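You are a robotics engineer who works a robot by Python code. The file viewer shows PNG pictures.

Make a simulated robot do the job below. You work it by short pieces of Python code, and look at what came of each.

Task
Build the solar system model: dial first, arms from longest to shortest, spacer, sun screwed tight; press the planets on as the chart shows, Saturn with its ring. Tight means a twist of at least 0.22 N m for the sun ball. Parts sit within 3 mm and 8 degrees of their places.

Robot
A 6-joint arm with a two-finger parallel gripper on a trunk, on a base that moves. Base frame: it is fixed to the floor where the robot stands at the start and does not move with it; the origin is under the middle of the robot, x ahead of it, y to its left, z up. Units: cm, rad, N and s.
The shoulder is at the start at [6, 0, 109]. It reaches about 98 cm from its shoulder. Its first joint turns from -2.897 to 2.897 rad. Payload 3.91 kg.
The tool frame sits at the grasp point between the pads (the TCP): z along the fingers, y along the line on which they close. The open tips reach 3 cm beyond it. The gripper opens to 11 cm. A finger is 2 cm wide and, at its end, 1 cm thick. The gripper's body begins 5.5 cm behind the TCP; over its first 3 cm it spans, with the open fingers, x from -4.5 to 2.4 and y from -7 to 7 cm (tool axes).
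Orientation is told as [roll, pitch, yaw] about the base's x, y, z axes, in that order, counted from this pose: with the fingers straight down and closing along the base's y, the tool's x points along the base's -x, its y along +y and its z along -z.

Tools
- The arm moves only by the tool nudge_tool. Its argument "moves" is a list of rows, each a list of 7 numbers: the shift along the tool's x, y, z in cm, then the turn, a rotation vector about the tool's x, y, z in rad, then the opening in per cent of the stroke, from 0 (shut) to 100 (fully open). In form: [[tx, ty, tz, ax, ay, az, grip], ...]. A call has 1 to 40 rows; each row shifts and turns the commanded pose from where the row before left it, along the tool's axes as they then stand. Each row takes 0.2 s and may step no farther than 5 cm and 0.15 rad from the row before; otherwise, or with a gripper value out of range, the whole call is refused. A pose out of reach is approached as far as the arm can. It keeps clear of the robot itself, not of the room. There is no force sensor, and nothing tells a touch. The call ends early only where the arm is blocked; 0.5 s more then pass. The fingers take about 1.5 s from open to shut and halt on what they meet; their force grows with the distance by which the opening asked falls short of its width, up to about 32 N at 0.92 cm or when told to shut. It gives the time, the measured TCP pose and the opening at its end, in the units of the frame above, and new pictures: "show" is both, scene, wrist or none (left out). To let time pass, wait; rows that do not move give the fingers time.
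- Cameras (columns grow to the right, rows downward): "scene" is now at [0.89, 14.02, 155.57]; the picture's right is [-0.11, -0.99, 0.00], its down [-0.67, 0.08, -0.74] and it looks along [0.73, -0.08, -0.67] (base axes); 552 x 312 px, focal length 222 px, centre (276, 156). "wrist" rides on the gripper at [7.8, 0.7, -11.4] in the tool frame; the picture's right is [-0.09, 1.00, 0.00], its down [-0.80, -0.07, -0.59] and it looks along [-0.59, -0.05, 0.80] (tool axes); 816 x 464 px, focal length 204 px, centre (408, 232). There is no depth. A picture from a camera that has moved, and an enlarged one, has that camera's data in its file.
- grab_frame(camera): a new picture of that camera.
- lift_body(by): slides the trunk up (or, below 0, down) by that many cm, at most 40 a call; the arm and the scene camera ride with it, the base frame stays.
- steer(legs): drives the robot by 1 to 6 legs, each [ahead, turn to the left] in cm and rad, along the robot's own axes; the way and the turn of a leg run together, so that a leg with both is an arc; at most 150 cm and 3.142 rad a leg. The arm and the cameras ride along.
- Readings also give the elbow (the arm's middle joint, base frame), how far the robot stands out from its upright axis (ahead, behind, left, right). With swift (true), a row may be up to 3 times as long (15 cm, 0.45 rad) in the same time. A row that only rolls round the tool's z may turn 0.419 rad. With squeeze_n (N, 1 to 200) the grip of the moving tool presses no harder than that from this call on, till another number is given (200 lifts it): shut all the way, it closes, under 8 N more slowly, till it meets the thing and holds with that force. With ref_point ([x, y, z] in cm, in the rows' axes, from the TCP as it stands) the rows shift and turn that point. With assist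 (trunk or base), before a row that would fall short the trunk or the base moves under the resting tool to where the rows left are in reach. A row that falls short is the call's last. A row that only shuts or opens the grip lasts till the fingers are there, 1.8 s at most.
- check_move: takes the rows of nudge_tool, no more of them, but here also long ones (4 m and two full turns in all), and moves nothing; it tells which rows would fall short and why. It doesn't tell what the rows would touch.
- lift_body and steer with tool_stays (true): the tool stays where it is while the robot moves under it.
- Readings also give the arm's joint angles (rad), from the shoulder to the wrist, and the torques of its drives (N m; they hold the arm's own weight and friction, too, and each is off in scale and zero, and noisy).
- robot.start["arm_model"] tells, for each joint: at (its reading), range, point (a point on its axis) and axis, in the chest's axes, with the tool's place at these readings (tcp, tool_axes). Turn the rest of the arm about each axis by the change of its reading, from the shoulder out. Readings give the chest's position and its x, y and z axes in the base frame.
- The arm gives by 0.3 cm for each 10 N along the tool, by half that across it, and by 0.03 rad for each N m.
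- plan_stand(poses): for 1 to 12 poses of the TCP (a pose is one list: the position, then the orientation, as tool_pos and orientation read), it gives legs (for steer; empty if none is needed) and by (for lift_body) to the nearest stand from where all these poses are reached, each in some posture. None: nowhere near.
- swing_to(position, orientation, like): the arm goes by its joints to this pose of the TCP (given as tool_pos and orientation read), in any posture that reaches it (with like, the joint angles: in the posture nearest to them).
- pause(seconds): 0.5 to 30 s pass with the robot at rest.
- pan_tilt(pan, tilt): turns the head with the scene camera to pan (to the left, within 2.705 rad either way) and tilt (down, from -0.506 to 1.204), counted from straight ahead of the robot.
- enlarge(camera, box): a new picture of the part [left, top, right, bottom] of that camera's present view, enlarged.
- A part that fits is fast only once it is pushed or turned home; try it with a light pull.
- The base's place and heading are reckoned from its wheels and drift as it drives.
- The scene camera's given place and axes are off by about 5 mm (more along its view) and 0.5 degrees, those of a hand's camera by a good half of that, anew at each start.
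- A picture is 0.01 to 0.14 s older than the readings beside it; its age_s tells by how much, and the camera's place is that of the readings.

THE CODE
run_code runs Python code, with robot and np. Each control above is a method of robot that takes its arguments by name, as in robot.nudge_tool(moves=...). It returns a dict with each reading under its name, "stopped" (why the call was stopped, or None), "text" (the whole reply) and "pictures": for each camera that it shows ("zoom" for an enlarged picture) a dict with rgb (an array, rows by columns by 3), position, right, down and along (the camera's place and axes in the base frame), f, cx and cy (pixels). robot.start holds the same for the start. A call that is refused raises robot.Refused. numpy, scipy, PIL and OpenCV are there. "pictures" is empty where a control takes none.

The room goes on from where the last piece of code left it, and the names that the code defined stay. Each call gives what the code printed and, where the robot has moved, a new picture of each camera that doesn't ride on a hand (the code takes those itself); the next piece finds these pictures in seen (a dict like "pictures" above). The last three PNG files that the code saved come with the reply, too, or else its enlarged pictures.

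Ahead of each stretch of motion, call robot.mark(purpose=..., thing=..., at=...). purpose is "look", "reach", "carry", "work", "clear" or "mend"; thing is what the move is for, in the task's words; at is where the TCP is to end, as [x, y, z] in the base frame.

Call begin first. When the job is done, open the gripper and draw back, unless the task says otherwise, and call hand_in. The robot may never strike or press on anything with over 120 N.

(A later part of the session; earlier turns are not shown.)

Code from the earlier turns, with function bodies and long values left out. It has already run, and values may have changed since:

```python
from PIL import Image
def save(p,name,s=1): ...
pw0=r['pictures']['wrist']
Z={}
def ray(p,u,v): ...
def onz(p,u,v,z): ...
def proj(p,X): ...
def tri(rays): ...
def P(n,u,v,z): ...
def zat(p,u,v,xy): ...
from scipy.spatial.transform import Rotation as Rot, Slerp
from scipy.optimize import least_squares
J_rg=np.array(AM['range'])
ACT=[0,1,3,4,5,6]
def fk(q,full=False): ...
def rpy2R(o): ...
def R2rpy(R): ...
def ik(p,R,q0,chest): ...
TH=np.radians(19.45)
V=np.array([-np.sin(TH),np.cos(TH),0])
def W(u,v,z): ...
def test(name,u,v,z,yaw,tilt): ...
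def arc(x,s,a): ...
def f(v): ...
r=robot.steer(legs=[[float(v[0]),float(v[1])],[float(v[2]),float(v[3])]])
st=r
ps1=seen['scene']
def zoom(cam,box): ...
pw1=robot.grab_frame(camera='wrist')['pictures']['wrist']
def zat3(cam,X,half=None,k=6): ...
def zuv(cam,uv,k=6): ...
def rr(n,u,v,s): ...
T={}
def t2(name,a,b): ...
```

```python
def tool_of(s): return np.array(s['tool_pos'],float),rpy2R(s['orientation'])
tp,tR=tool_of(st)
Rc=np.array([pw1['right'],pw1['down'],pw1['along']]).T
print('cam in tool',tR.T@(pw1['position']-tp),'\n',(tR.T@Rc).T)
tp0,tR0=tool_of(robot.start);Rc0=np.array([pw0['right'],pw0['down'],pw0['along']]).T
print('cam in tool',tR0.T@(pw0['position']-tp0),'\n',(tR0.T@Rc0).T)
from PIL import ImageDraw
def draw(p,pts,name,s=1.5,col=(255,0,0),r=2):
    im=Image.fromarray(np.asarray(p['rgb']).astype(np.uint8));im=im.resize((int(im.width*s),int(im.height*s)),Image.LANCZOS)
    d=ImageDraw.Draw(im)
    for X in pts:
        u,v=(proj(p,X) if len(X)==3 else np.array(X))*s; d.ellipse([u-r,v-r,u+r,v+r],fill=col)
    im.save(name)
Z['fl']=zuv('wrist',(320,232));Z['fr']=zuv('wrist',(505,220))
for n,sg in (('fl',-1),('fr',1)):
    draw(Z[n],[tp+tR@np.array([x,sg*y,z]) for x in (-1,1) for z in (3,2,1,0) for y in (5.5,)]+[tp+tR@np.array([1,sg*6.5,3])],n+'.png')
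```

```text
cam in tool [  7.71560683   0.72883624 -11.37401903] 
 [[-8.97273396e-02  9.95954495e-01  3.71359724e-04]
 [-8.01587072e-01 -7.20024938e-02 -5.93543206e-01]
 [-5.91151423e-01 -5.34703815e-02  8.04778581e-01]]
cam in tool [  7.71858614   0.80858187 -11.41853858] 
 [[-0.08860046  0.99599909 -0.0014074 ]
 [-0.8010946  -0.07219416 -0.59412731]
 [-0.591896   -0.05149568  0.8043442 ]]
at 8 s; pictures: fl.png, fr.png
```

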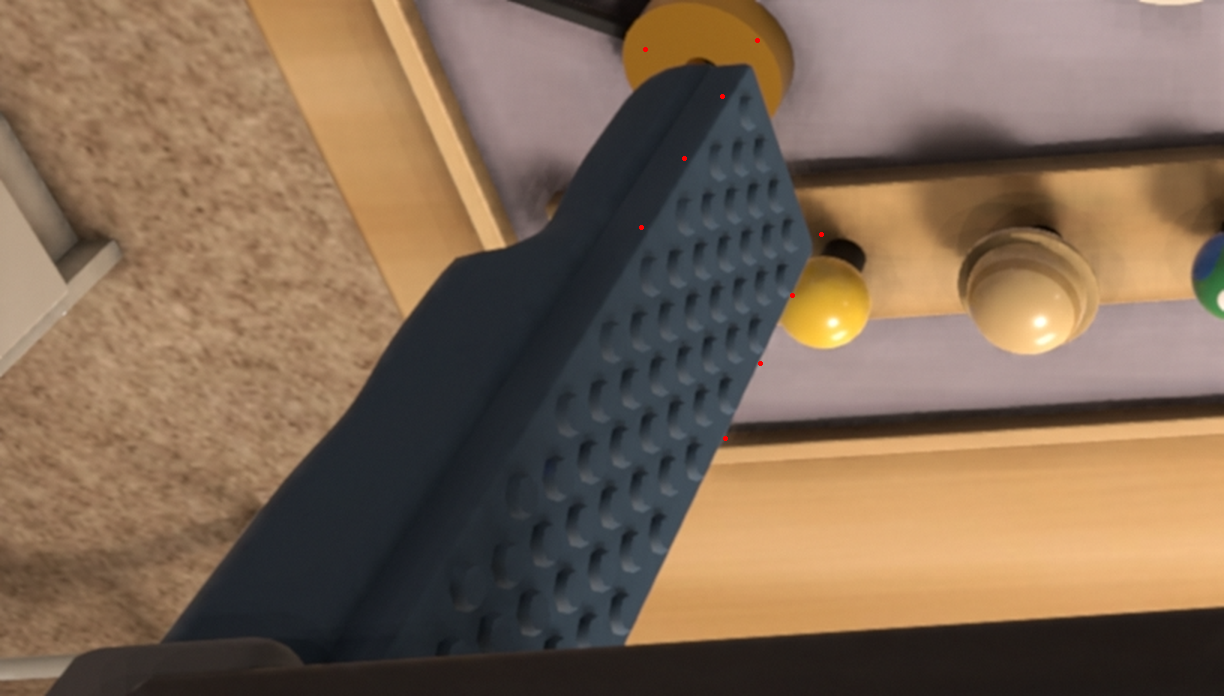

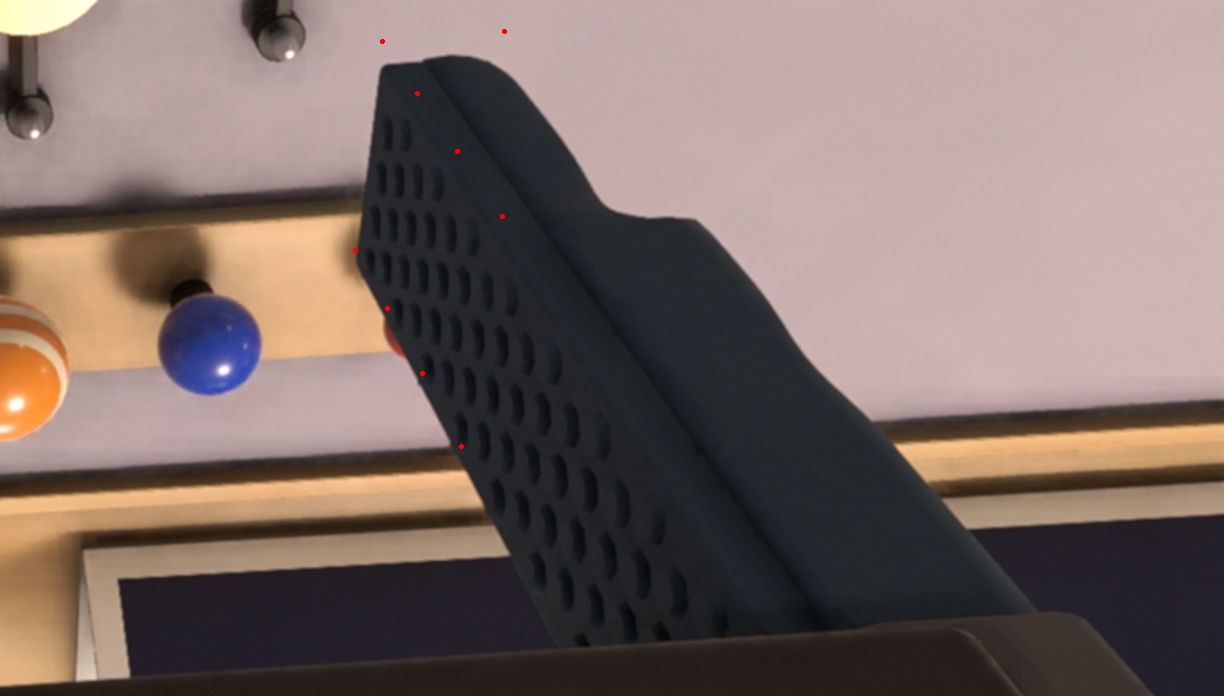

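```python
import time
# camera mount as given (mean over readings), used to read the tool pose from the camera's data
MOUNT=[]
def camRt(p): 
    Rc=np.array([p['right'],p['down'],p['along']],float).T
    u_,s_,vt=np.linalg.svd(Rc); return u_@vt,np.array(p['position'],float)
def add_mount(s,p):
    tp,tR=tool_of(s);Rc,c=camRt(p);MOUNT.append((tR.T@(c-tp),tR.T@Rc))
add_mount(robot.start,pw0);add_mount(st,pw1)
def mount(): return np.mean([m[0] for m in MOUNT],0),Rot.from_matrix([m[1] for m in MOUNT]).mean().as_matrix()
def tool_from(p):
    mp,mR=mount();Rc,c=camRt(p);R=Rc@mR.T;return c-R@mp,R
class S: pass
S.p,S.R=tool_from(pw1);S.g=100.;S.st=st;S.log=[];S.pw=pw1
def chest(s): return np.array(s['chest position'],float),np.array(s['chest axes'],float).T
CH=chest(st)
def pose(G,yaw,tilt=0,off=(0,0,0),roll=0):
    R=rpy2R([np.radians(roll),np.radians(tilt),TH+np.radians(yaw)])
    return np.array(G,float)-R@np.array(off,float),R
def plan(wps,off=(0,0,0),blend=5.,wmax=0.135):
    """wps: list of (p_tcp,R,grip,speed cm/row). Smooth path of the point off (tool frame)."""
    off=np.array(off,float)
    def vec(p,R,g,prev=None):
        e=R2rpy(R)
        if prev is not None:
            ref=prev[5]; b=TH
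            e[2]=e[2]+2*np.pi*np.round((b-e[2])/(2*np.pi)) if abs(e[2]-ref)>np.pi+2.5 else e[2]
        return np.r_[p+R@off,e,g]
    P=[vec(S.p,S.R,S.g)]
    for w in wps: P.append(vec(w[0],w[1],w[2]))
    for x in P: x[5]=(x[5]-TH+np.pi)%(2*np.pi)-np.pi+TH
    sp=[w[3] for w in wps]
    def cost(a,b,v): return max(np.linalg.norm(b[:3]-a[:3])/v,np.linalg.norm(b[3:6]-a[3:6])/wmax,abs(b[6]-a[6])/14.,1e-6)
    pts=[P[0]];vs=[sp[0]]
    for i in range(1,len(P)):
        a,b=P[i-1],P[i]
        if i<len(P)-1:
            c=P[i+1];bl=wps[i-1][4] if len(wps[i-1])>4 else blend
            la=np.linalg.norm(b[:3]-a[:3])+1e-9;lb=np.linalg.norm(c[:3]-b[:3])+1e-9
            A=b+(a-b)*min(.5,bl/la);B=b+(c-b)*min(.5,bl/lb)
            s0=pts[-1]
            for t in np.linspace(0,1,41)[1:]: pts.append(s0+(A-s0)*t);vs.append(sp[i-1])
            for t in np.linspace(0,1,31)[1:]: pts.append((1-t)**2*A+2*t*(1-t)*b+t*t*B);vs.append(sp[i-1]*(1-t)+sp[i]*t)
        else:
            s0=pts[-1]
            for t in np.linspace(0,1,61)[1:]: pts.append(s0+(b-s0)*t);vs.append(sp[i-1])
    pts=np.array(pts)
    c=np.r_[0,np.cumsum([cost(pts[i],pts[i+1],vs[i+1]) for i in range(len(pts)-1)])]
    Tt=c[-1]
    for extra in range(0,30):
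        n=max(1,int(np.ceil(Tt+(1.6 if Tt>1.5 else 0)))+extra)
        w=np.ones(n)
        if n>=4: w[0]=.45;w[1]=.85;w[-1]=.35;w[-2]=.75
        elif n==3: w[0]=.7;w[-1]=.6
        s=np.cumsum(w)/w.sum()*Tt
        out=[];p,R=S.p,S.R;rows=[];ok=True
        for si in s:
            x=np.array([np.interp(si,c,pts[:,k]) for k in range(7)])
            Rn=rpy2R(x[3:6]);pn=x[:3]-Rn@off
            d=R.T@(pn-p);a=Rot.from_matrix(R.T@Rn).as_rotvec()
            if np.linalg.norm(d)>4.95 or np.linalg.norm(a)>0.148: ok=False
            rows.append([*map(float,d),*map(float,a),float(np.clip(x[6],0,100))]);p,R=pn,Rn;out.append((p,R))
        if ok: return rows,out
    raise Exception('no plan')
def check(out,verbose=True):
    q=np.array(S.st['joint angles'],float);Q=[];E=[]
    for p,R in out:
        q,e=ik(p,R,q,CH);Q.append(q);E.append(e)
    Q=np.array(Q);m=np.minimum(Q-J_rg[:,0],J_rg[:,1]-Q)[:,ACT].min()
    dq=np.abs(np.diff(np.vstack([S.st['joint angles'],Q]),axis=0)).max()
    if verbose: print('rows',len(out),'ik err %.2f'%max(E),'limit margin %.2f'%m,'min j6 %.2f'%Q[:,5].min(),'max dq %.2f'%dq,'end q',Q[-1].round(2))
    return max(E)<0.05 and m>0.02
def send(rows,out,sq=None,quiet=False):
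    for i in range(0,len(rows),40):
        kw={} if sq is None else {'squeeze_n':sq}
        r=robot.nudge_tool(moves=rows[i:i+40],**kw)
        S.st=r
        if r['stopped'] or 'short' in r['text'] or 'block' in r['text']:
            print('!!',r['text']);S.pw=robot.grab_frame(camera='wrist')['pictures']['wrist'];S.p,S.R=tool_from(S.pw);S.g=rows[-1][6];raise Exception('stopped')
    S.p,S.R=out[-1];S.g=rows[-1][6]
    return status(quiet)
def status(quiet=False):
    g=robot.grab_frame(camera='wrist');S.pw=g['pictures']['wrist'];r=S.st
    add_mount(r,S.pw)
    S.mp,S.mR=tool_from(S.pw)
    ep=S.mp-S.p;er=Rot.from_matrix(S.mR@S.R.T).as_rotvec()
    S.log.append(dict(t=r['clock'],cp=S.p,cR=S.R,cam=camRt(S.pw),q=r['joint angles'],tq=r['joint torques'],w=r['width'],tp=r['tool_pos'],o=r['orientation']))
    if not quiet: print('t',r['clock'],'tcp',S.mp.round(2),'err',ep.round(3),er.round(4),'w',r['width'],'tq',r['joint torques'])
    return r
def go(wps,off=(0,0,0),blend=5.,sq=None,dry=False,quiet=False):
    rows,out=plan(wps,off,blend)
    ok=check(out,not quiet)
    if dry: return rows,out
    assert ok,'plan not feasible'
    return send(rows,out,sq,quiet)
def grip(g,sq=None): return send([[0,0,0,0,0,0,float(g)]],[(S.p,S.R)],sq)
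def pct(w): return 100*w/11.0
UP=np.array([0,0,1.])
GO=np.array([-0.5,0,2.3])   # hub's middle in the tool frame for the leaning grip
dial=np.array([80.3,-18.7,91.2])
p1,R1_=pose(dial+5*UP,-60,30,GO)
robot.mark(purpose='reach',thing='dial',at=pose(dial,-60,30,GO)[0].tolist())
pm,Rm=pose(dial+11*UP,-60,30,GO)
r=go([(pm,Rm,pct(6),4.),(p1,R1_,pct(6),3.)],GO)
print(r['text'])
save(S.pw,'w.png')
Z['d2']=zuv('wrist',proj(S.pw,dial),3);save(Z['d2'],'a.png',1.5)
```

```text
rows 13 ik err 0.00 limit margin 0.45 min j6 1.07 max dq 0.16 end q [0.41 0.41 0.   2.12 0.36 1.07 0.42]
t 11.9 tcp [ 80.79 -19.07  98.62] err [-0.052  0.097  0.175] [0.0015 0.002  0.0001] w 6.0 tq [0.22, -16.61, -0.19, -5.14, 0.21, 0.54, -0.04]
clock: 11.9
tool_pos: [80.82, -19.2, 98.43]
orientation: [-0.001, 0.527, -0.708]
width: 6.0
joint angles: [0.408, 0.41, 0.0, 2.115, 0.361, 1.075, 0.422]
joint torques: [0.22, -16.61, -0.19, -5.14, 0.21, 0.54, -0.04]
elbow: [64.21, -25.03, 144.15]
joints allow a turn about the tool's z of: [2.443, -3.316]
trunk travel left (down, up): [-51.5, 9.5]
robot x, y, heading: [38.79, -26.25, 0.364]
stands out: [52.6, 26.0, 26.3, 26.3]
chest position: [39.27, -26.24, 108.96]
chest axes: [[0.9328, 0.3605, 0.0], [-0.3605, 0.9328, 0.0], [0.0, 0.0001, 1.0]]
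head pan, tilt: [-0.113, 0.74]
at 12 s; pictures: scene, w.png, a.png
```

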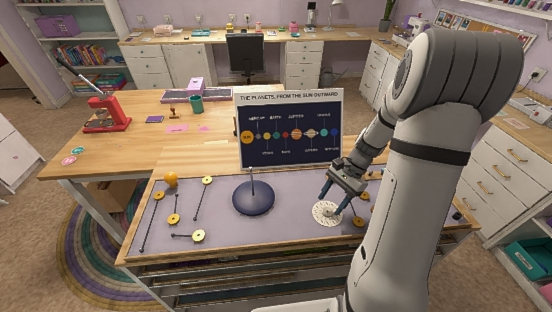

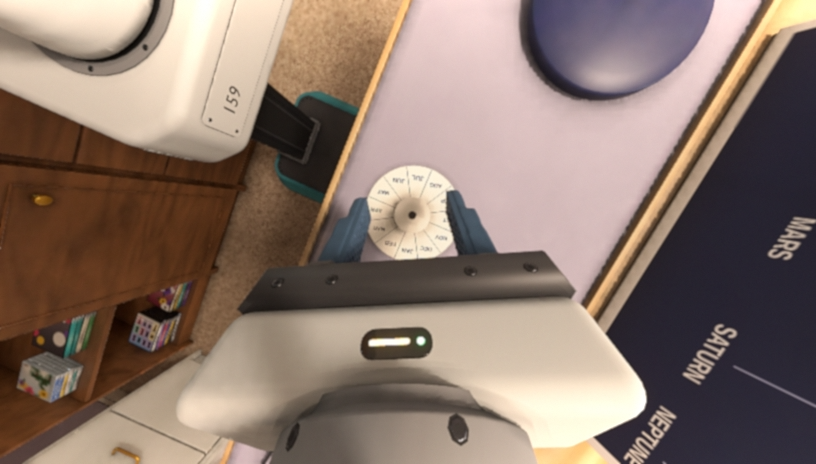

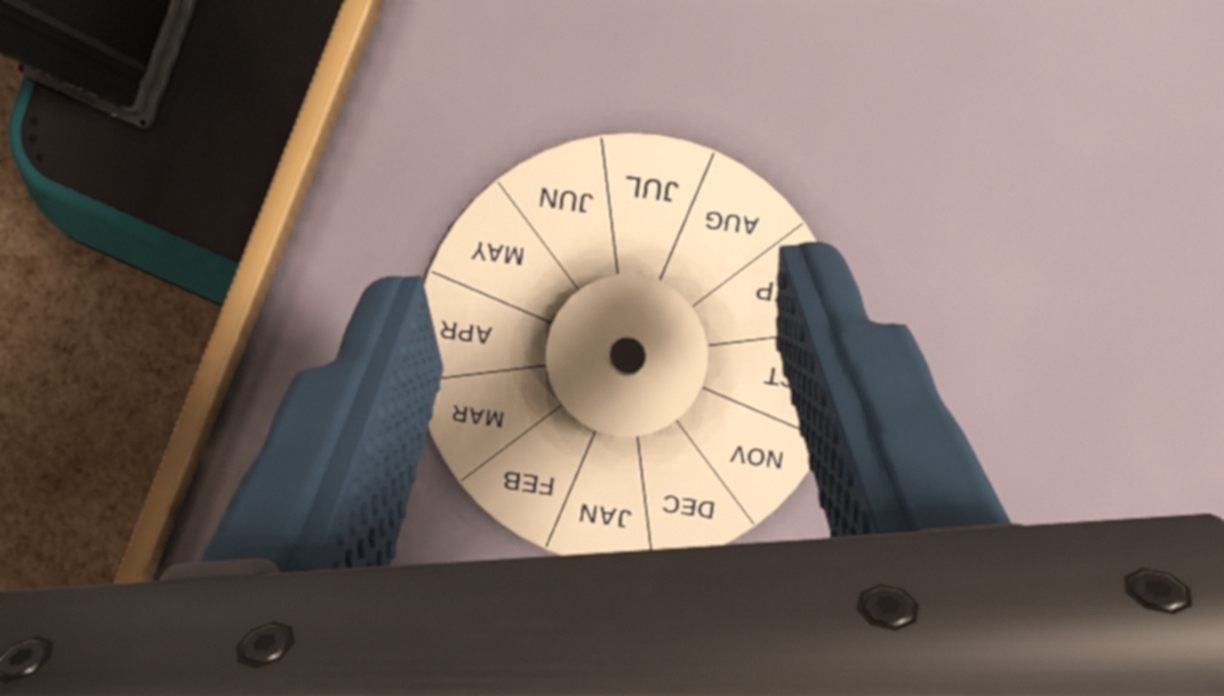

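```python
from scipy.ndimage import map_coordinates, gaussian_filter, gaussian_filter1d
def projN(p,X):
    d=np.asarray(X,float)-p['position'];z=d@p['along']
    return np.stack([p['cx']+p['f']*(d@p['right'])/z,p['cy']+p['f']*(d@p['down'])/z],-1)
def onzN(p,uv,z):
    d=p['along']+np.outer((uv[:,0]-p['cx'])/p['f'],p['right'])+np.outer((uv[:,1]-p['cy'])/p['f'],p['down'])
    return p['position']+d*((z-p['position'][2])/d[:,2])[:,None]
def samp(p,uv,sig=0.7):
    im=np.asarray(p['rgb'],float)
    return np.stack([map_coordinates(gaussian_filter(im[...,k],sig),[uv[...,1]-.5,uv[...,0]-.5],order=1,mode='nearest') for k in range(3)],-1)
def fitcirc(p,C,r,band=0.25,arcs=None,fixr=False,sign=0,its=3,n=90):
    C=np.array(C,float)
    a=np.linspace(0,2*np.pi,n,endpoint=False) if arcs is None else np.concatenate([np.radians(np.arange(x,y,360/n)) for x,y in arcs])
    e=np.stack([np.cos(a),np.sin(a),0*a],-1)
    for it in range(its):
        s=np.linspace(-band,band,61)
        X=C+e[:,None,:]*(r+s)[None,:,None]
        uv=projN(p,X);I=samp(p,uv)
        D=gaussian_filter1d(I,1.2,axis=1,order=1)
        g=np.linalg.norm(D,axis=-1) if sign==0 else np.maximum(sign*D.sum(-1),0)
        k=g[:,2:-2].argmax(1)+2;i=np.arange(len(a))
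        den=g[i,k-1]-2*g[i,k]+g[i,k+1];dk=np.clip(0.5*(g[i,k-1]-g[i,k+1])/np.where(np.abs(den)<1e-9,-1e-9,den),-1,1)
        Pp=C+e*(r+s[k]+dk*(s[1]-s[0]))[:,None]
        u=projN(p,Pp);h,w=p['rgb'].shape[:2];ok=(u[:,0]>2)&(u[:,0]<w-2)&(u[:,1]>2)&(u[:,1]<h-2)
        Pp=Pp[ok]
        px=np.linalg.norm(C-p['position'])/p['f']
        f=lambda v:np.linalg.norm(Pp[:,:2]-v[:2],axis=1)-(r if fixr else v[2])
        v=least_squares(f,[C[0],C[1],r],loss='soft_l1',f_scale=px).x
        v=least_squares(f,v,loss='cauchy',f_scale=.6*px).x
        res=f(v);C=np.r_[v[:2],C[2]]
        if not fixr: r=v[2]
        band=max(band*0.55,5*px)
    inl=np.abs(res)<1.5*px
    return dict(C=C,r=r,inl=inl.mean(),rms=float(np.sqrt(np.mean(res[inl]**2))) if inl.any() else 9,pts=Pp[inl],uv=projN(p,C))
def show(f): return 'C %s r %.3f inl %.2f rms %.3f'%(f['C'].round(3),f['r'],f['inl'],f['rms'])
Z['d2z']=zuv('wrist',proj(S.pw,dial),4.5)
F={}
for n,uv,s in (('w1a',(841,341),1.5),('d2',(627,356),1.5)):
    c=onz(Z[n],uv[0]/s,uv[1]/s,91.7)
    F[n,'hole']=fitcirc(Z[n],c,0.42,.2,sign=1);F[n,'hub']=fitcirc(Z[n],F[n,'hole']['C'],1.9,.2)
    F[n,'disc']=fitcirc(Z[n],np.r_[c[:2],90.7],5.05,.4,sign=-1)
    for k in ('hole','hub','disc'): print(n,k,show(F[n,k]))
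    draw(Z[n],np.vstack([F[n,k]['pts'] for k in ('hole','hub','disc')]),n+'.png',r=1.5)
print(Z['w1a']['position'],Z['d2']['position'])
for l in S.log:
    a,B=fk(np.array(l['q']));print(CH[0]+CH[1]@a,l['cp'],l['tp'])
print([m[0].round(3) for m in MOUNT])
```

```text
w1a hole C [ 80.705 -18.329  91.7  ] r 0.412 inl 1.00 rms 0.007
w1a hub C [ 80.7   -18.339  91.7  ] r 1.819 inl 1.00 rms 0.010
w1a disc C [ 80.707 -18.276  90.7  ] r 5.066 inl 1.00 rms 0.011
d2 hole C [ 80.664 -18.56   91.7  ] r 0.405 inl 1.00 rms 0.012
d2 hub C [ 80.655 -18.587  91.7  ] r 1.829 inl 0.90 rms 0.007
d2 disc C [ 80.664 -18.59   90.7  ] r 5.106 inl 0.67 rms 0.015
[ 78.75 -40.65 129.67] [ 80.55 -17.8  112.44]
[ 80.88499497 -19.12610581  98.42472499] [ 80.84479486 -19.1661216   98.44185843] [80.82, -19.2, 98.43]
[array([  7.719,   0.809, -11.419]), array([  7.716,   0.729, -11.374]), array([  8.01 ,   0.876, -11.549])]
at 12 s; pictures: w1a.png, d2.png
```

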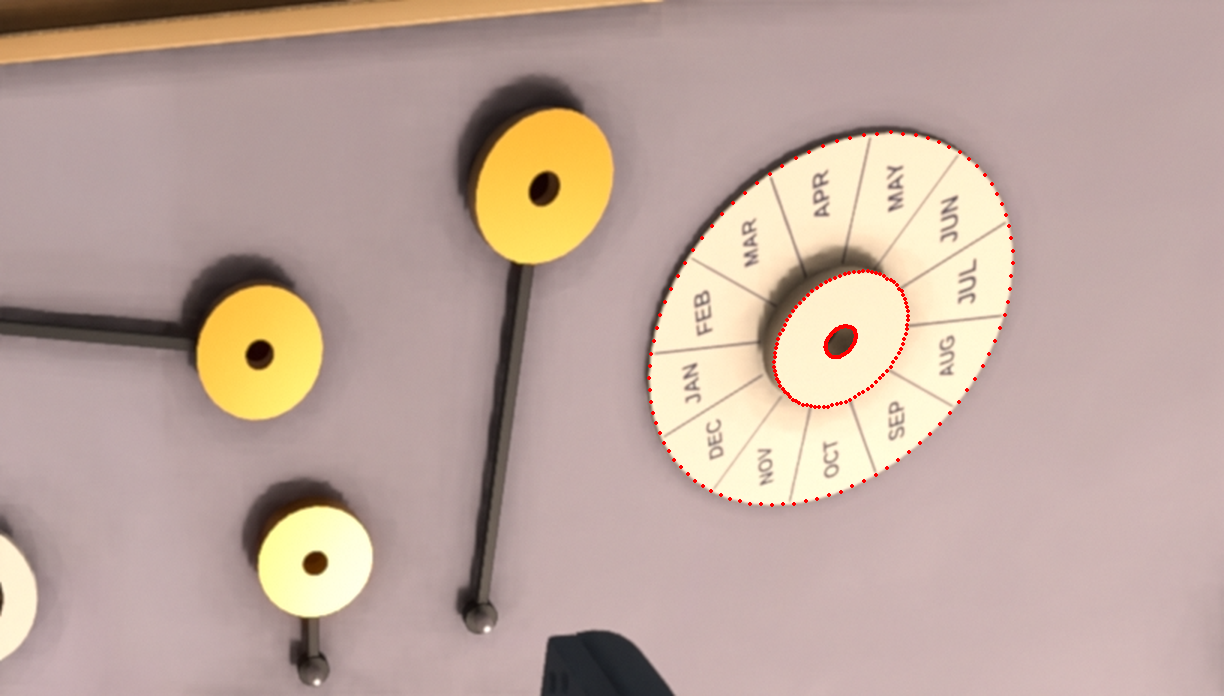

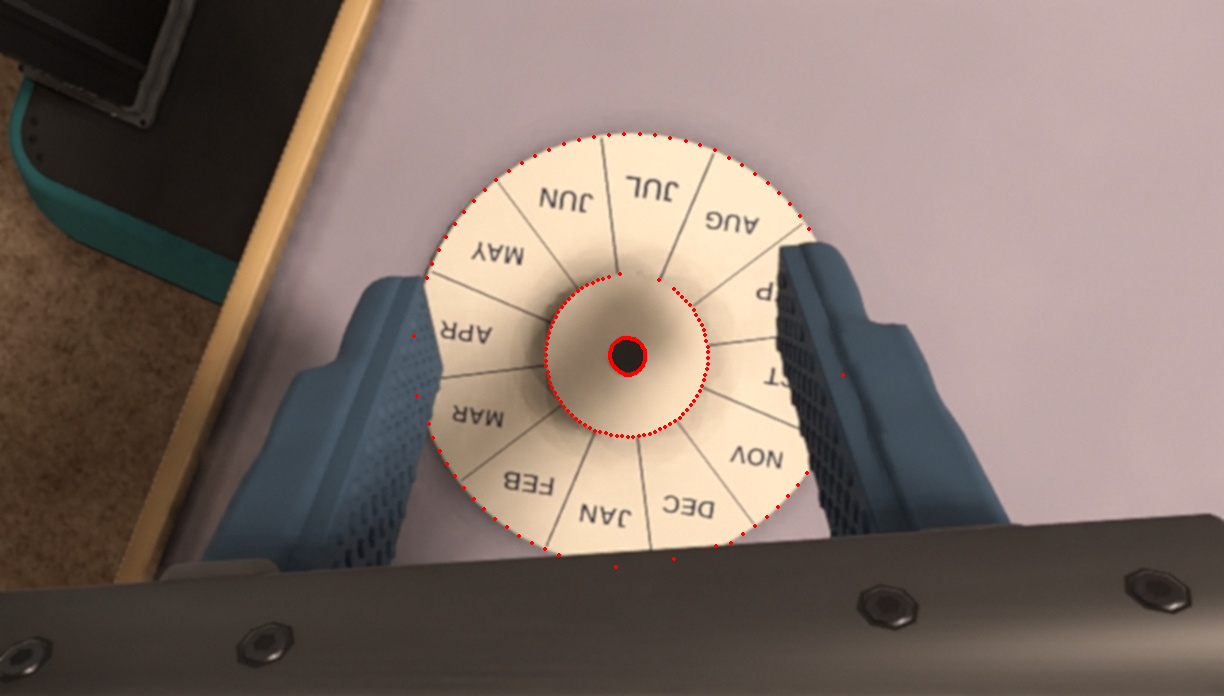

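```python
g=robot.grab_frame(camera='wrist');print(g['text']);print(g.keys())
print({k:v for k,v in g['pictures']['wrist'].items() if k!='rgb'})
print({k:v for k,v in S.pw.items() if k!='rgb'})
print({k:v for k,v in Z['d2z'].items() if k!='rgb'})
print({k:v for k,v in seen['scene'].items() if k!='rgb'})
print([np.round(Rot.from_matrix(m[1]@MOUNT[0][1].T).as_rotvec(),4) for m in MOUNT])
Z['s2']=zuv('scene',(338,195),5);save(Z['s2'],'a.png',2)
```

```text
taken
dict_keys(['stopped', 'text', 'taken', 'pictures'])
{'position': array([ 80.55, -17.8 , 112.44]), 'right': array([ 0.7064,  0.7065, -0.044 ]), 'down': array([ 0.7062, -0.6991,  0.1115]), 'along': array([ 0.0479, -0.1099, -0.9928]), 'f': 203.7, 'cx': 408.0, 'cy': 232.0, 'age_s': 0.036}
{'position': array([ 80.55, -17.8 , 112.44]), 'right': array([ 0.7064,  0.7065, -0.044 ]), 'down': array([ 0.7062, -0.6991,  0.1115]), 'along': array([ 0.0479, -0.1099, -0.9928]), 'f': 203.7, 'cx': 408.0, 'cy': 232.0, 'age_s': 0.036}
{'position': array([ 80.55, -17.8 , 112.44]), 'right': array([ 0.7064,  0.7065, -0.044 ]), 'down': array([ 0.7062, -0.6991,  0.1115]), 'along': array([ 0.0479, -0.1099, -0.9928]), 'f': 917.7, 'cx': 401.2, 'cy': 315.3, 'age_s': 0.036}
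{'position': array([ 34.98, -12.88, 155.57]), 'right': array([ 0.2518, -0.9678,  0.    ]), 'down': array([-0.6526, -0.1699, -0.7384]), 'along': array([ 0.7146,  0.1859, -0.6743]), 'f': 222.3, 'cx': 276.0, 'cy': 156.0, 'age_s': 0.042}
[array([0., 0., 0.]), array([0.0017, 0.0009, 0.0011]), array([-0.0002, -0.0008,  0.0002])]
at 12 s; pictures: a.png
```

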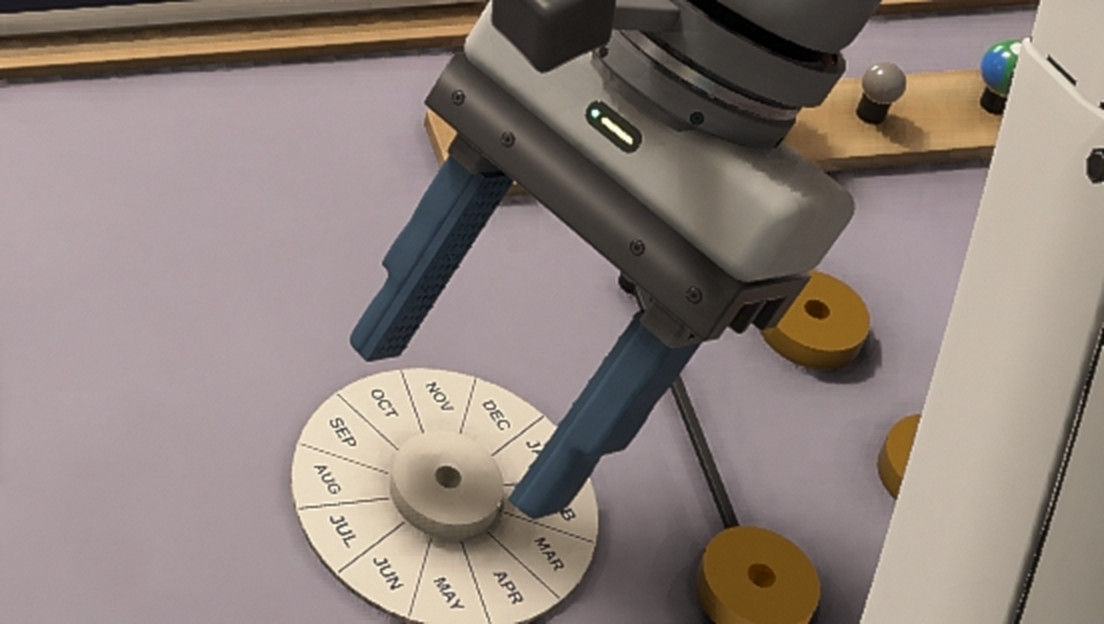

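```python
Z['f6']=zuv('wrist',(408,222),6);save(Z['f6'],'a.png',1.5)
Z['s2b']=zuv('scene',(335,165),6)
cpos=Z['s2b']['position'];Rc,c=camRt(S.pw)
draw(Z['s2b'],[c,c+Rc[:,2]*1,c+Rc[:,2]*2,c+Rc[:,2]*3],'b.png',2)
draw(Z['s2'],[S.p+S.R@np.array([x,y,3]) for x in (-1,1) for y in (-3,3)]+[[80.66,-18.57,92.07]],'c.png',2)
```

```text
at 12 s; pictures: a.png, b.png, c.png
```

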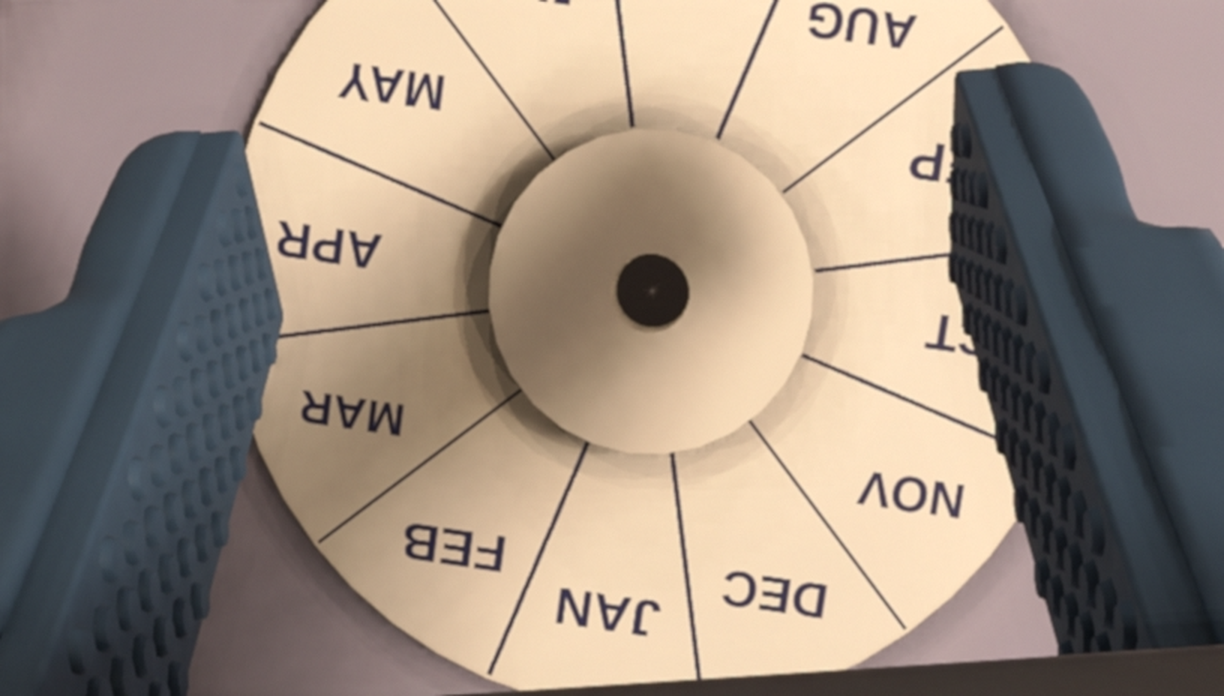

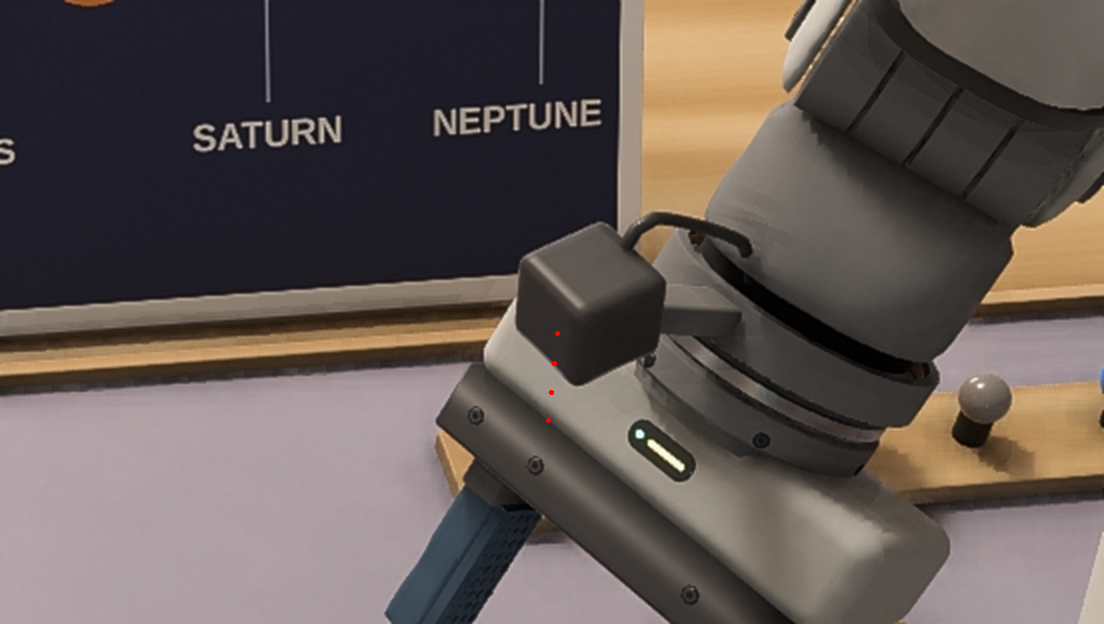

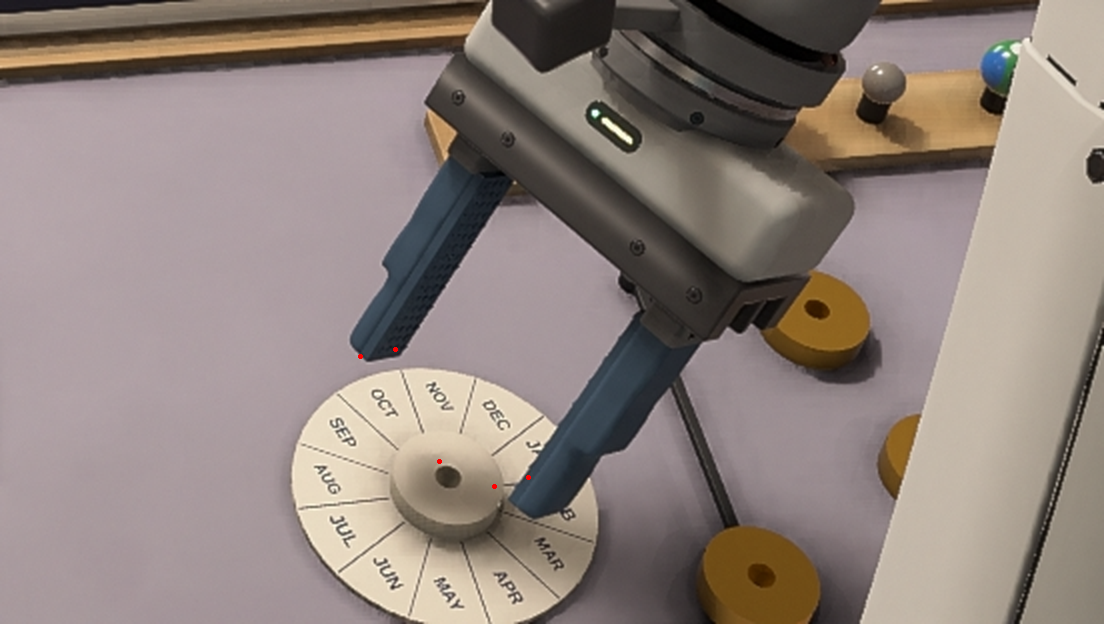

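```python
def cray(p,u,v): 
    d=np.array([(u-p['cx'])/p['f'],(v-p['cy'])/p['f'],1.]);return d
mp,mR=mount()
obs=[('fl',11.01,-1,1,(748,66)),('fl',11.01,-1,-1,(811,248)),('fr',11.01,1,1,(383,67)),('fr',11.01,1,-1,(358,262)),
     ('f6',6.0,-1,1,(238,131)),('f6',6.0,-1,-1,(282,322)),('f6',6.0,1,1,(957,72)),('f6',6.0,1,-1,(951,272))]
def f(v):
    # v: near corner (camera frame, at zero opening), far corner, y direction tweak
    ydir=mR.T@np.array([v[6],1,v[7]]);res=[]
    for n,w,sy,sx,(u,vv) in obs:
        X=(v[:3] if sx>0 else v[3:6])+ydir*sy*w/2
        d=cray(Z[n],u/1.5,vv/1.5);res+=list((X[:2]/X[2]-d[:2])*1833)
    return res
s=least_squares(f,[0,-2,16,0,0,16,0,0]);print(s.x.round(3),np.round(s.fun,1))
for X in (s.x[:3],s.x[3:6]): print('in tool (nominal mount)',(np.array([7.8,.7,-11.4])+mR@X).round(2))
Rc,c=camRt(S.pw)
print('tips world (camera as given)',(c+Rc@s.x[:3]).round(2),(c+Rc@s.x[3:6]).round(2))
print('tips world (tool)',(S.p+S.R@np.array([1,0,3])).round(2),(S.p+S.R@np.array([-1,0,3])).round(2))
```

```text
[-1.5500e-01 -2.8560e+00  1.5409e+01  1.4000e-02 -1.3350e+00  1.6543e+01
  1.0000e-03 -2.0000e-03] [-2.  -0.6 -2.2  2.3  2.4 -1.2  1.5  3.1  3.9  0.7  3.7 -2.3 -4.4  1.1
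 -3.  -3.1]
in tool (nominal mount) [ 0.98 -0.05  2.69]
in tool (nominal mount) [-0.92 -0.05  2.7 ]
tips world (camera as given) [ 79.16 -17.61  96.83] [ 80.41 -18.67  95.87]
tips world (tool) [ 79.05 -17.63  96.34] [ 80.36 -18.75  95.34]
at 12 s; pictures: none, as the robot has not moved
```

```python
def Ldir(R):
    l=-R[:,0].copy();l[2]=0;return l/np.linalg.norm(l)
p=S.p+Ldir(S.R)*0.48+S.R[:,1]*0.23-4.5*UP
r=go([(p+2*UP,S.R,pct(5.4),2.5,1.),(p,S.R,pct(5),1.5)])
Z['d3']=zuv('wrist',(408,222),4);save(Z['d3'],'a.png',1.5)
Z['s3']=zuv('scene',(328,208),6);save(Z['s3'],'b.png',2)
c=onz(Z['d3'],*proj(Z['d3'],[80.66,-18.58,92]),92.05)
f=fitcirc(Z['d3'],c,0.41,.3,sign=1);print(show(f));f=fitcirc(Z['d3'],f['C'],1.8,.2);print(show(f));print(Z['d3']['position'])
print(MOUNT[-1][0].round(3),r['tool_pos'],S.p.round(2),(CH[0]+CH[1]@fk(np.array(r['joint angles']))[0]).round(2))
```

```text
rows 4 ik err 0.00 limit margin 0.45 min j6 0.98 max dq 0.04 end q [0.41 0.51 0.   2.12 0.38 0.98 0.38]
t 13.5 tcp [ 81.26 -19.15  94.13] err [-0.095  0.152  0.19 ] [-0.0001  0.0008  0.0009] w 5.41 tq [0.66, -14.18, -0.3, -4.11, -0.17, -0.13, -0.03]
C [ 80.621 -18.556  92.05 ] r 0.387 inl 0.89 rms 0.011
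C [ 80.601 -18.597  92.05 ] r 1.780 inl 1.00 rms 0.005
[ 80.96 -17.85 107.94]
[  7.928   0.72  -11.32 ] [81.4, -19.16, 94.17] [ 81.36 -19.3   93.94] [ 81.44 -19.09  94.11]
at 14 s; pictures: scene, a.png, b.png
```

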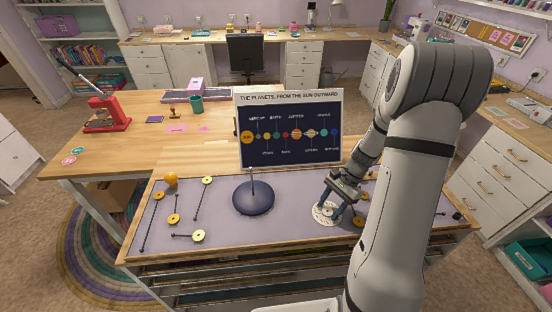

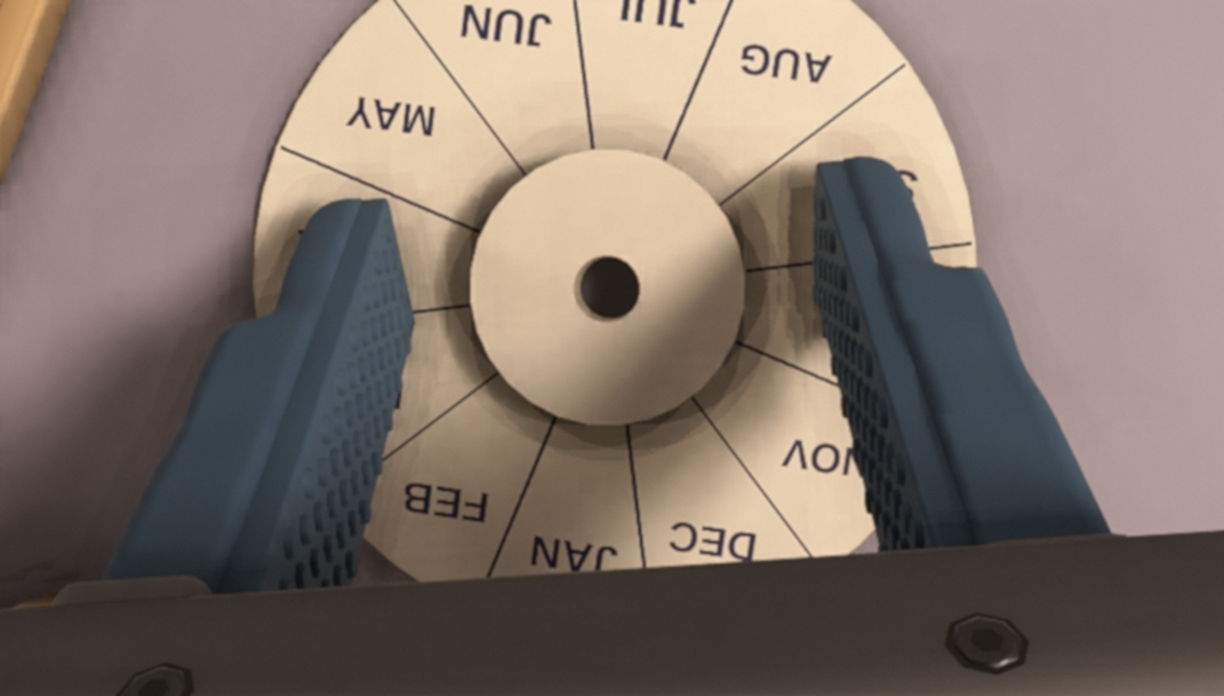

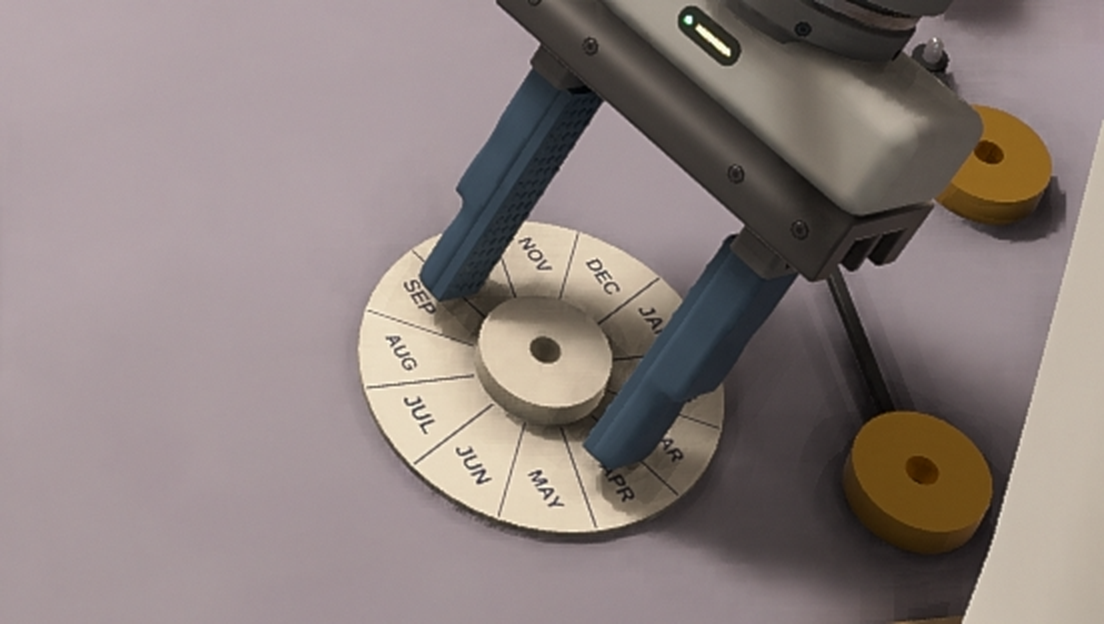

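```python
S.st=robot.pause(seconds=0.5);status();print(S.st['text'])
Z['d3']=zuv('wrist',(408,222),4);save(Z['d3'],'a.png',1.5)
c=onz(Z['d3'],*proj(Z['d3'],[80.66,-18.58,92]),92.05)
f=fitcirc(Z['d3'],c,0.41,.3,sign=1);f=fitcirc(Z['d3'],f['C'],1.8,.2);print(show(f));print(Z['d3']['position'])
```

```text
t 14.0 tcp [ 81.31 -19.16  94.13] err [-0.048  0.142  0.188] [0.0004 0.0013 0.0007] w 5.02 tq [0.43, -15.24, -0.15, -3.97, -0.06, -0.23, -0.05]
clock: 14.0
tool_pos: [81.41, -19.17, 94.16]
orientation: [0.001, 0.525, -0.708]
width: 5.02
joint angles: [0.407, 0.51, 0.0, 2.112, 0.384, 0.983, 0.38]
joint torques: [0.43, -15.24, -0.15, -3.97, -0.06, -0.23, -0.05]
elbow: [67.46, -25.08, 142.01]
trunk travel left (down, up): [-51.5, 9.5]
robot x, y, heading: [38.79, -26.25, 0.364]
stands out: [53.1, 26.0, 26.3, 26.3]
chest position: [39.28, -26.31, 109.06]
chest axes: [[0.9328, 0.3605, 0.0003], [-0.3605, 0.9328, -0.0001], [-0.0003, 0.0, 1.0]]
head pan, tilt: [-0.113, 0.74]
C [ 80.607 -18.592  92.05 ] r 1.780 inl 1.00 rms 0.006
[ 80.99 -17.86 107.93]
at 14 s; pictures: scene, a.png
```

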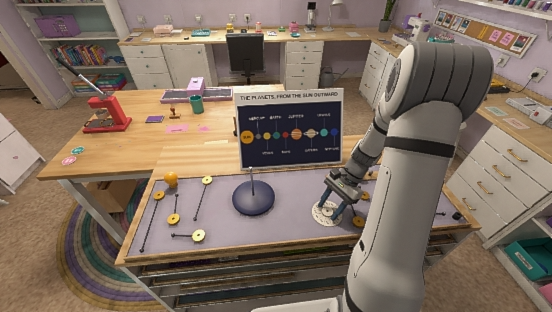

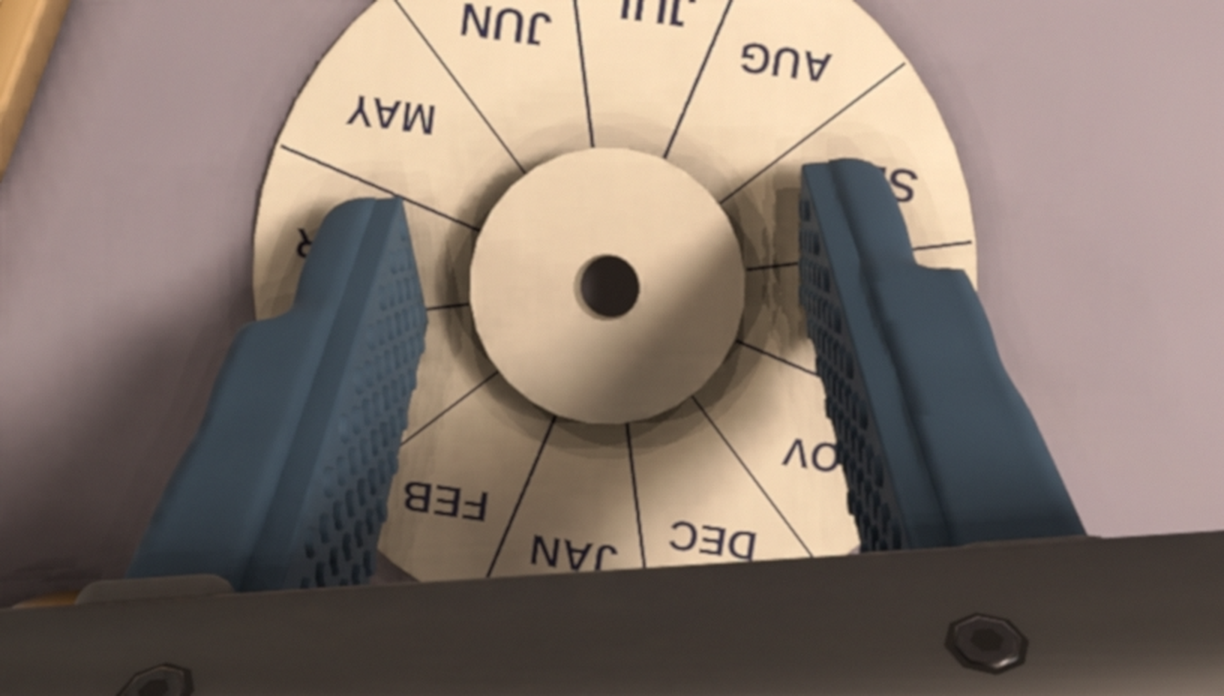

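```python
def step(d,g=None,n=1,sq=None,extra=(),quiet=False):
    d=np.array(d,float);g=S.g if g is None else g
    rows=[[*map(float,S.R.T@d/n),0,0,0,float(g)] for i in range(n)]+[[0,0,0,0,0,0,float(e)] for e in extra]
    return send(rows,[(S.p+d,S.R)],sq,quiet)
r=step(0.32*UP,extra=[0])
print(r['tool_pos'],S.p.round(2))
Z['d4']=zuv('wrist',(408,222),4);save(Z['d4'],'a.png',1.5)
c=onz(Z['d4'],*proj(Z['d4'],[80.66,-18.58,92]),92.05)
f=fitcirc(Z['d4'],c,0.41,.3,sign=1);f=fitcirc(Z['d4'],f['C'],1.8,.2);print(show(f));print(Z['d4']['position'])
```

```text
t 14.9 tcp [ 81.36 -19.15  94.43] err [0.005 0.152 0.165] [ 0.0013  0.0022 -0.0007] w 3.41 tq [0.29, -16.53, -0.34, -4.84, 0.2, 0.54, -0.04]
[81.31, -19.01, 94.37] [ 81.36 -19.3   94.26]
C [ 80.679 -18.595  92.05 ] r 1.792 inl 0.83 rms 0.008
[ 81.07 -17.89 108.24]
at 15 s; pictures: scene, a.png
```

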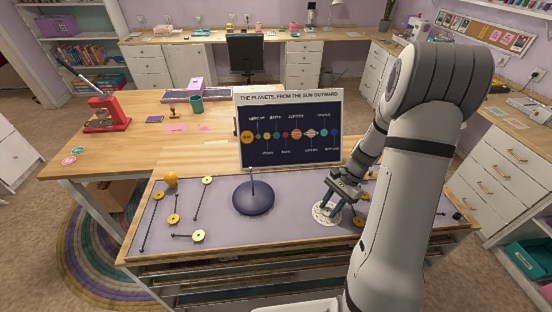

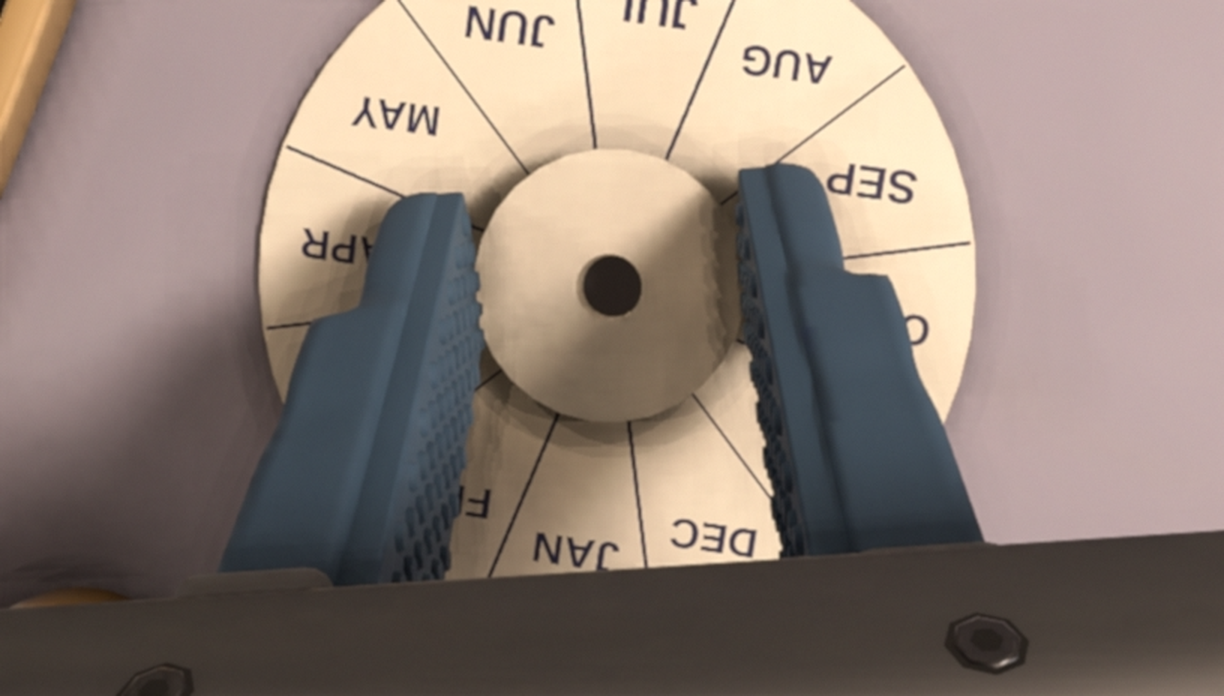

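```python
MP=np.array([7.8,0.72,-11.4]);MR=mount()[1]
def fixp(p,tp=None,tR=None):
    tp=S.p if tp is None else tp;tR=S.R if tR is None else tR
    q=dict(p);Rc=tR@MR;q['position']=tp+tR@MP;q['right'],q['down'],q['along']=Rc.T;q['tp']=tp.copy();q['tR']=tR.copy();q['given']=camRt(p);return q
def wz(X,k=6):
    base=fixp(S.pw);uv=proj(base,X) if len(X)==3 else X
    return fixp(zuv('wrist',uv,k))
def held_hub(z_guess,xy=None,r=1.8,arcs=None,name=None):
    G=S.p+S.R@GO;G[2]=z_guess
    if xy is not None: G[:2]=xy
    p=wz(G,6);f=fitcirc(p,G,0.41,.35,sign=1);f=fitcirc(p,f['C'],r,.2,arcs=arcs)
    C=p['position']+(f['C']-p['position'])*r/f['r']
    if name: draw(p,f['pts'],name,r=1.5)
    return C,f,p
C,f,p=held_hub(91.8);print(C,show(f))
H=S.R.T@(C-S.p);print('hub top in tool',H)
post=np.array([80.38,7.12,105.9])
robot.mark(purpose='carry',thing='dial',at=(np.r_[post[:2],93.6]-S.R@H).tolist())
R=S.R
a=C+4*UP; b=np.r_[post[:2],109.3]-V*8.0
r=go([(a-R@H,R,0,2.5,3.),(b-V*9-R@H,R,0,4.,6.),(b-R@H,R,0,3.)],H)
save(S.pw,'w.png')
Z['p1']=wz(post,4);draw(Z['p1'],[post],'a.png')
```

```text
[ 80.6721495  -18.7997961   91.77063664] C [ 80.673 -18.798  91.8  ] r 1.797 inl 0.81 rms 0.005
hub top in tool [-0.51006517 -0.06389034  2.58212887]
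rows 11 ik err 0.00 limit margin 0.45 min j6 1.01 max dq 0.07 end q [0.03 0.32 0.   1.81 0.46 1.32 0.86]
t 17.5 tcp [ 83.62  -0.88 111.89] err [-0.113  0.042  0.097] [-0.0006  0.0004 -0.0019] w 3.38 tq [0.78, -16.99, -0.37, -7.27, 0.54, 0.41, -0.08]
at 18 s; pictures: scene, w.png, a.png
```

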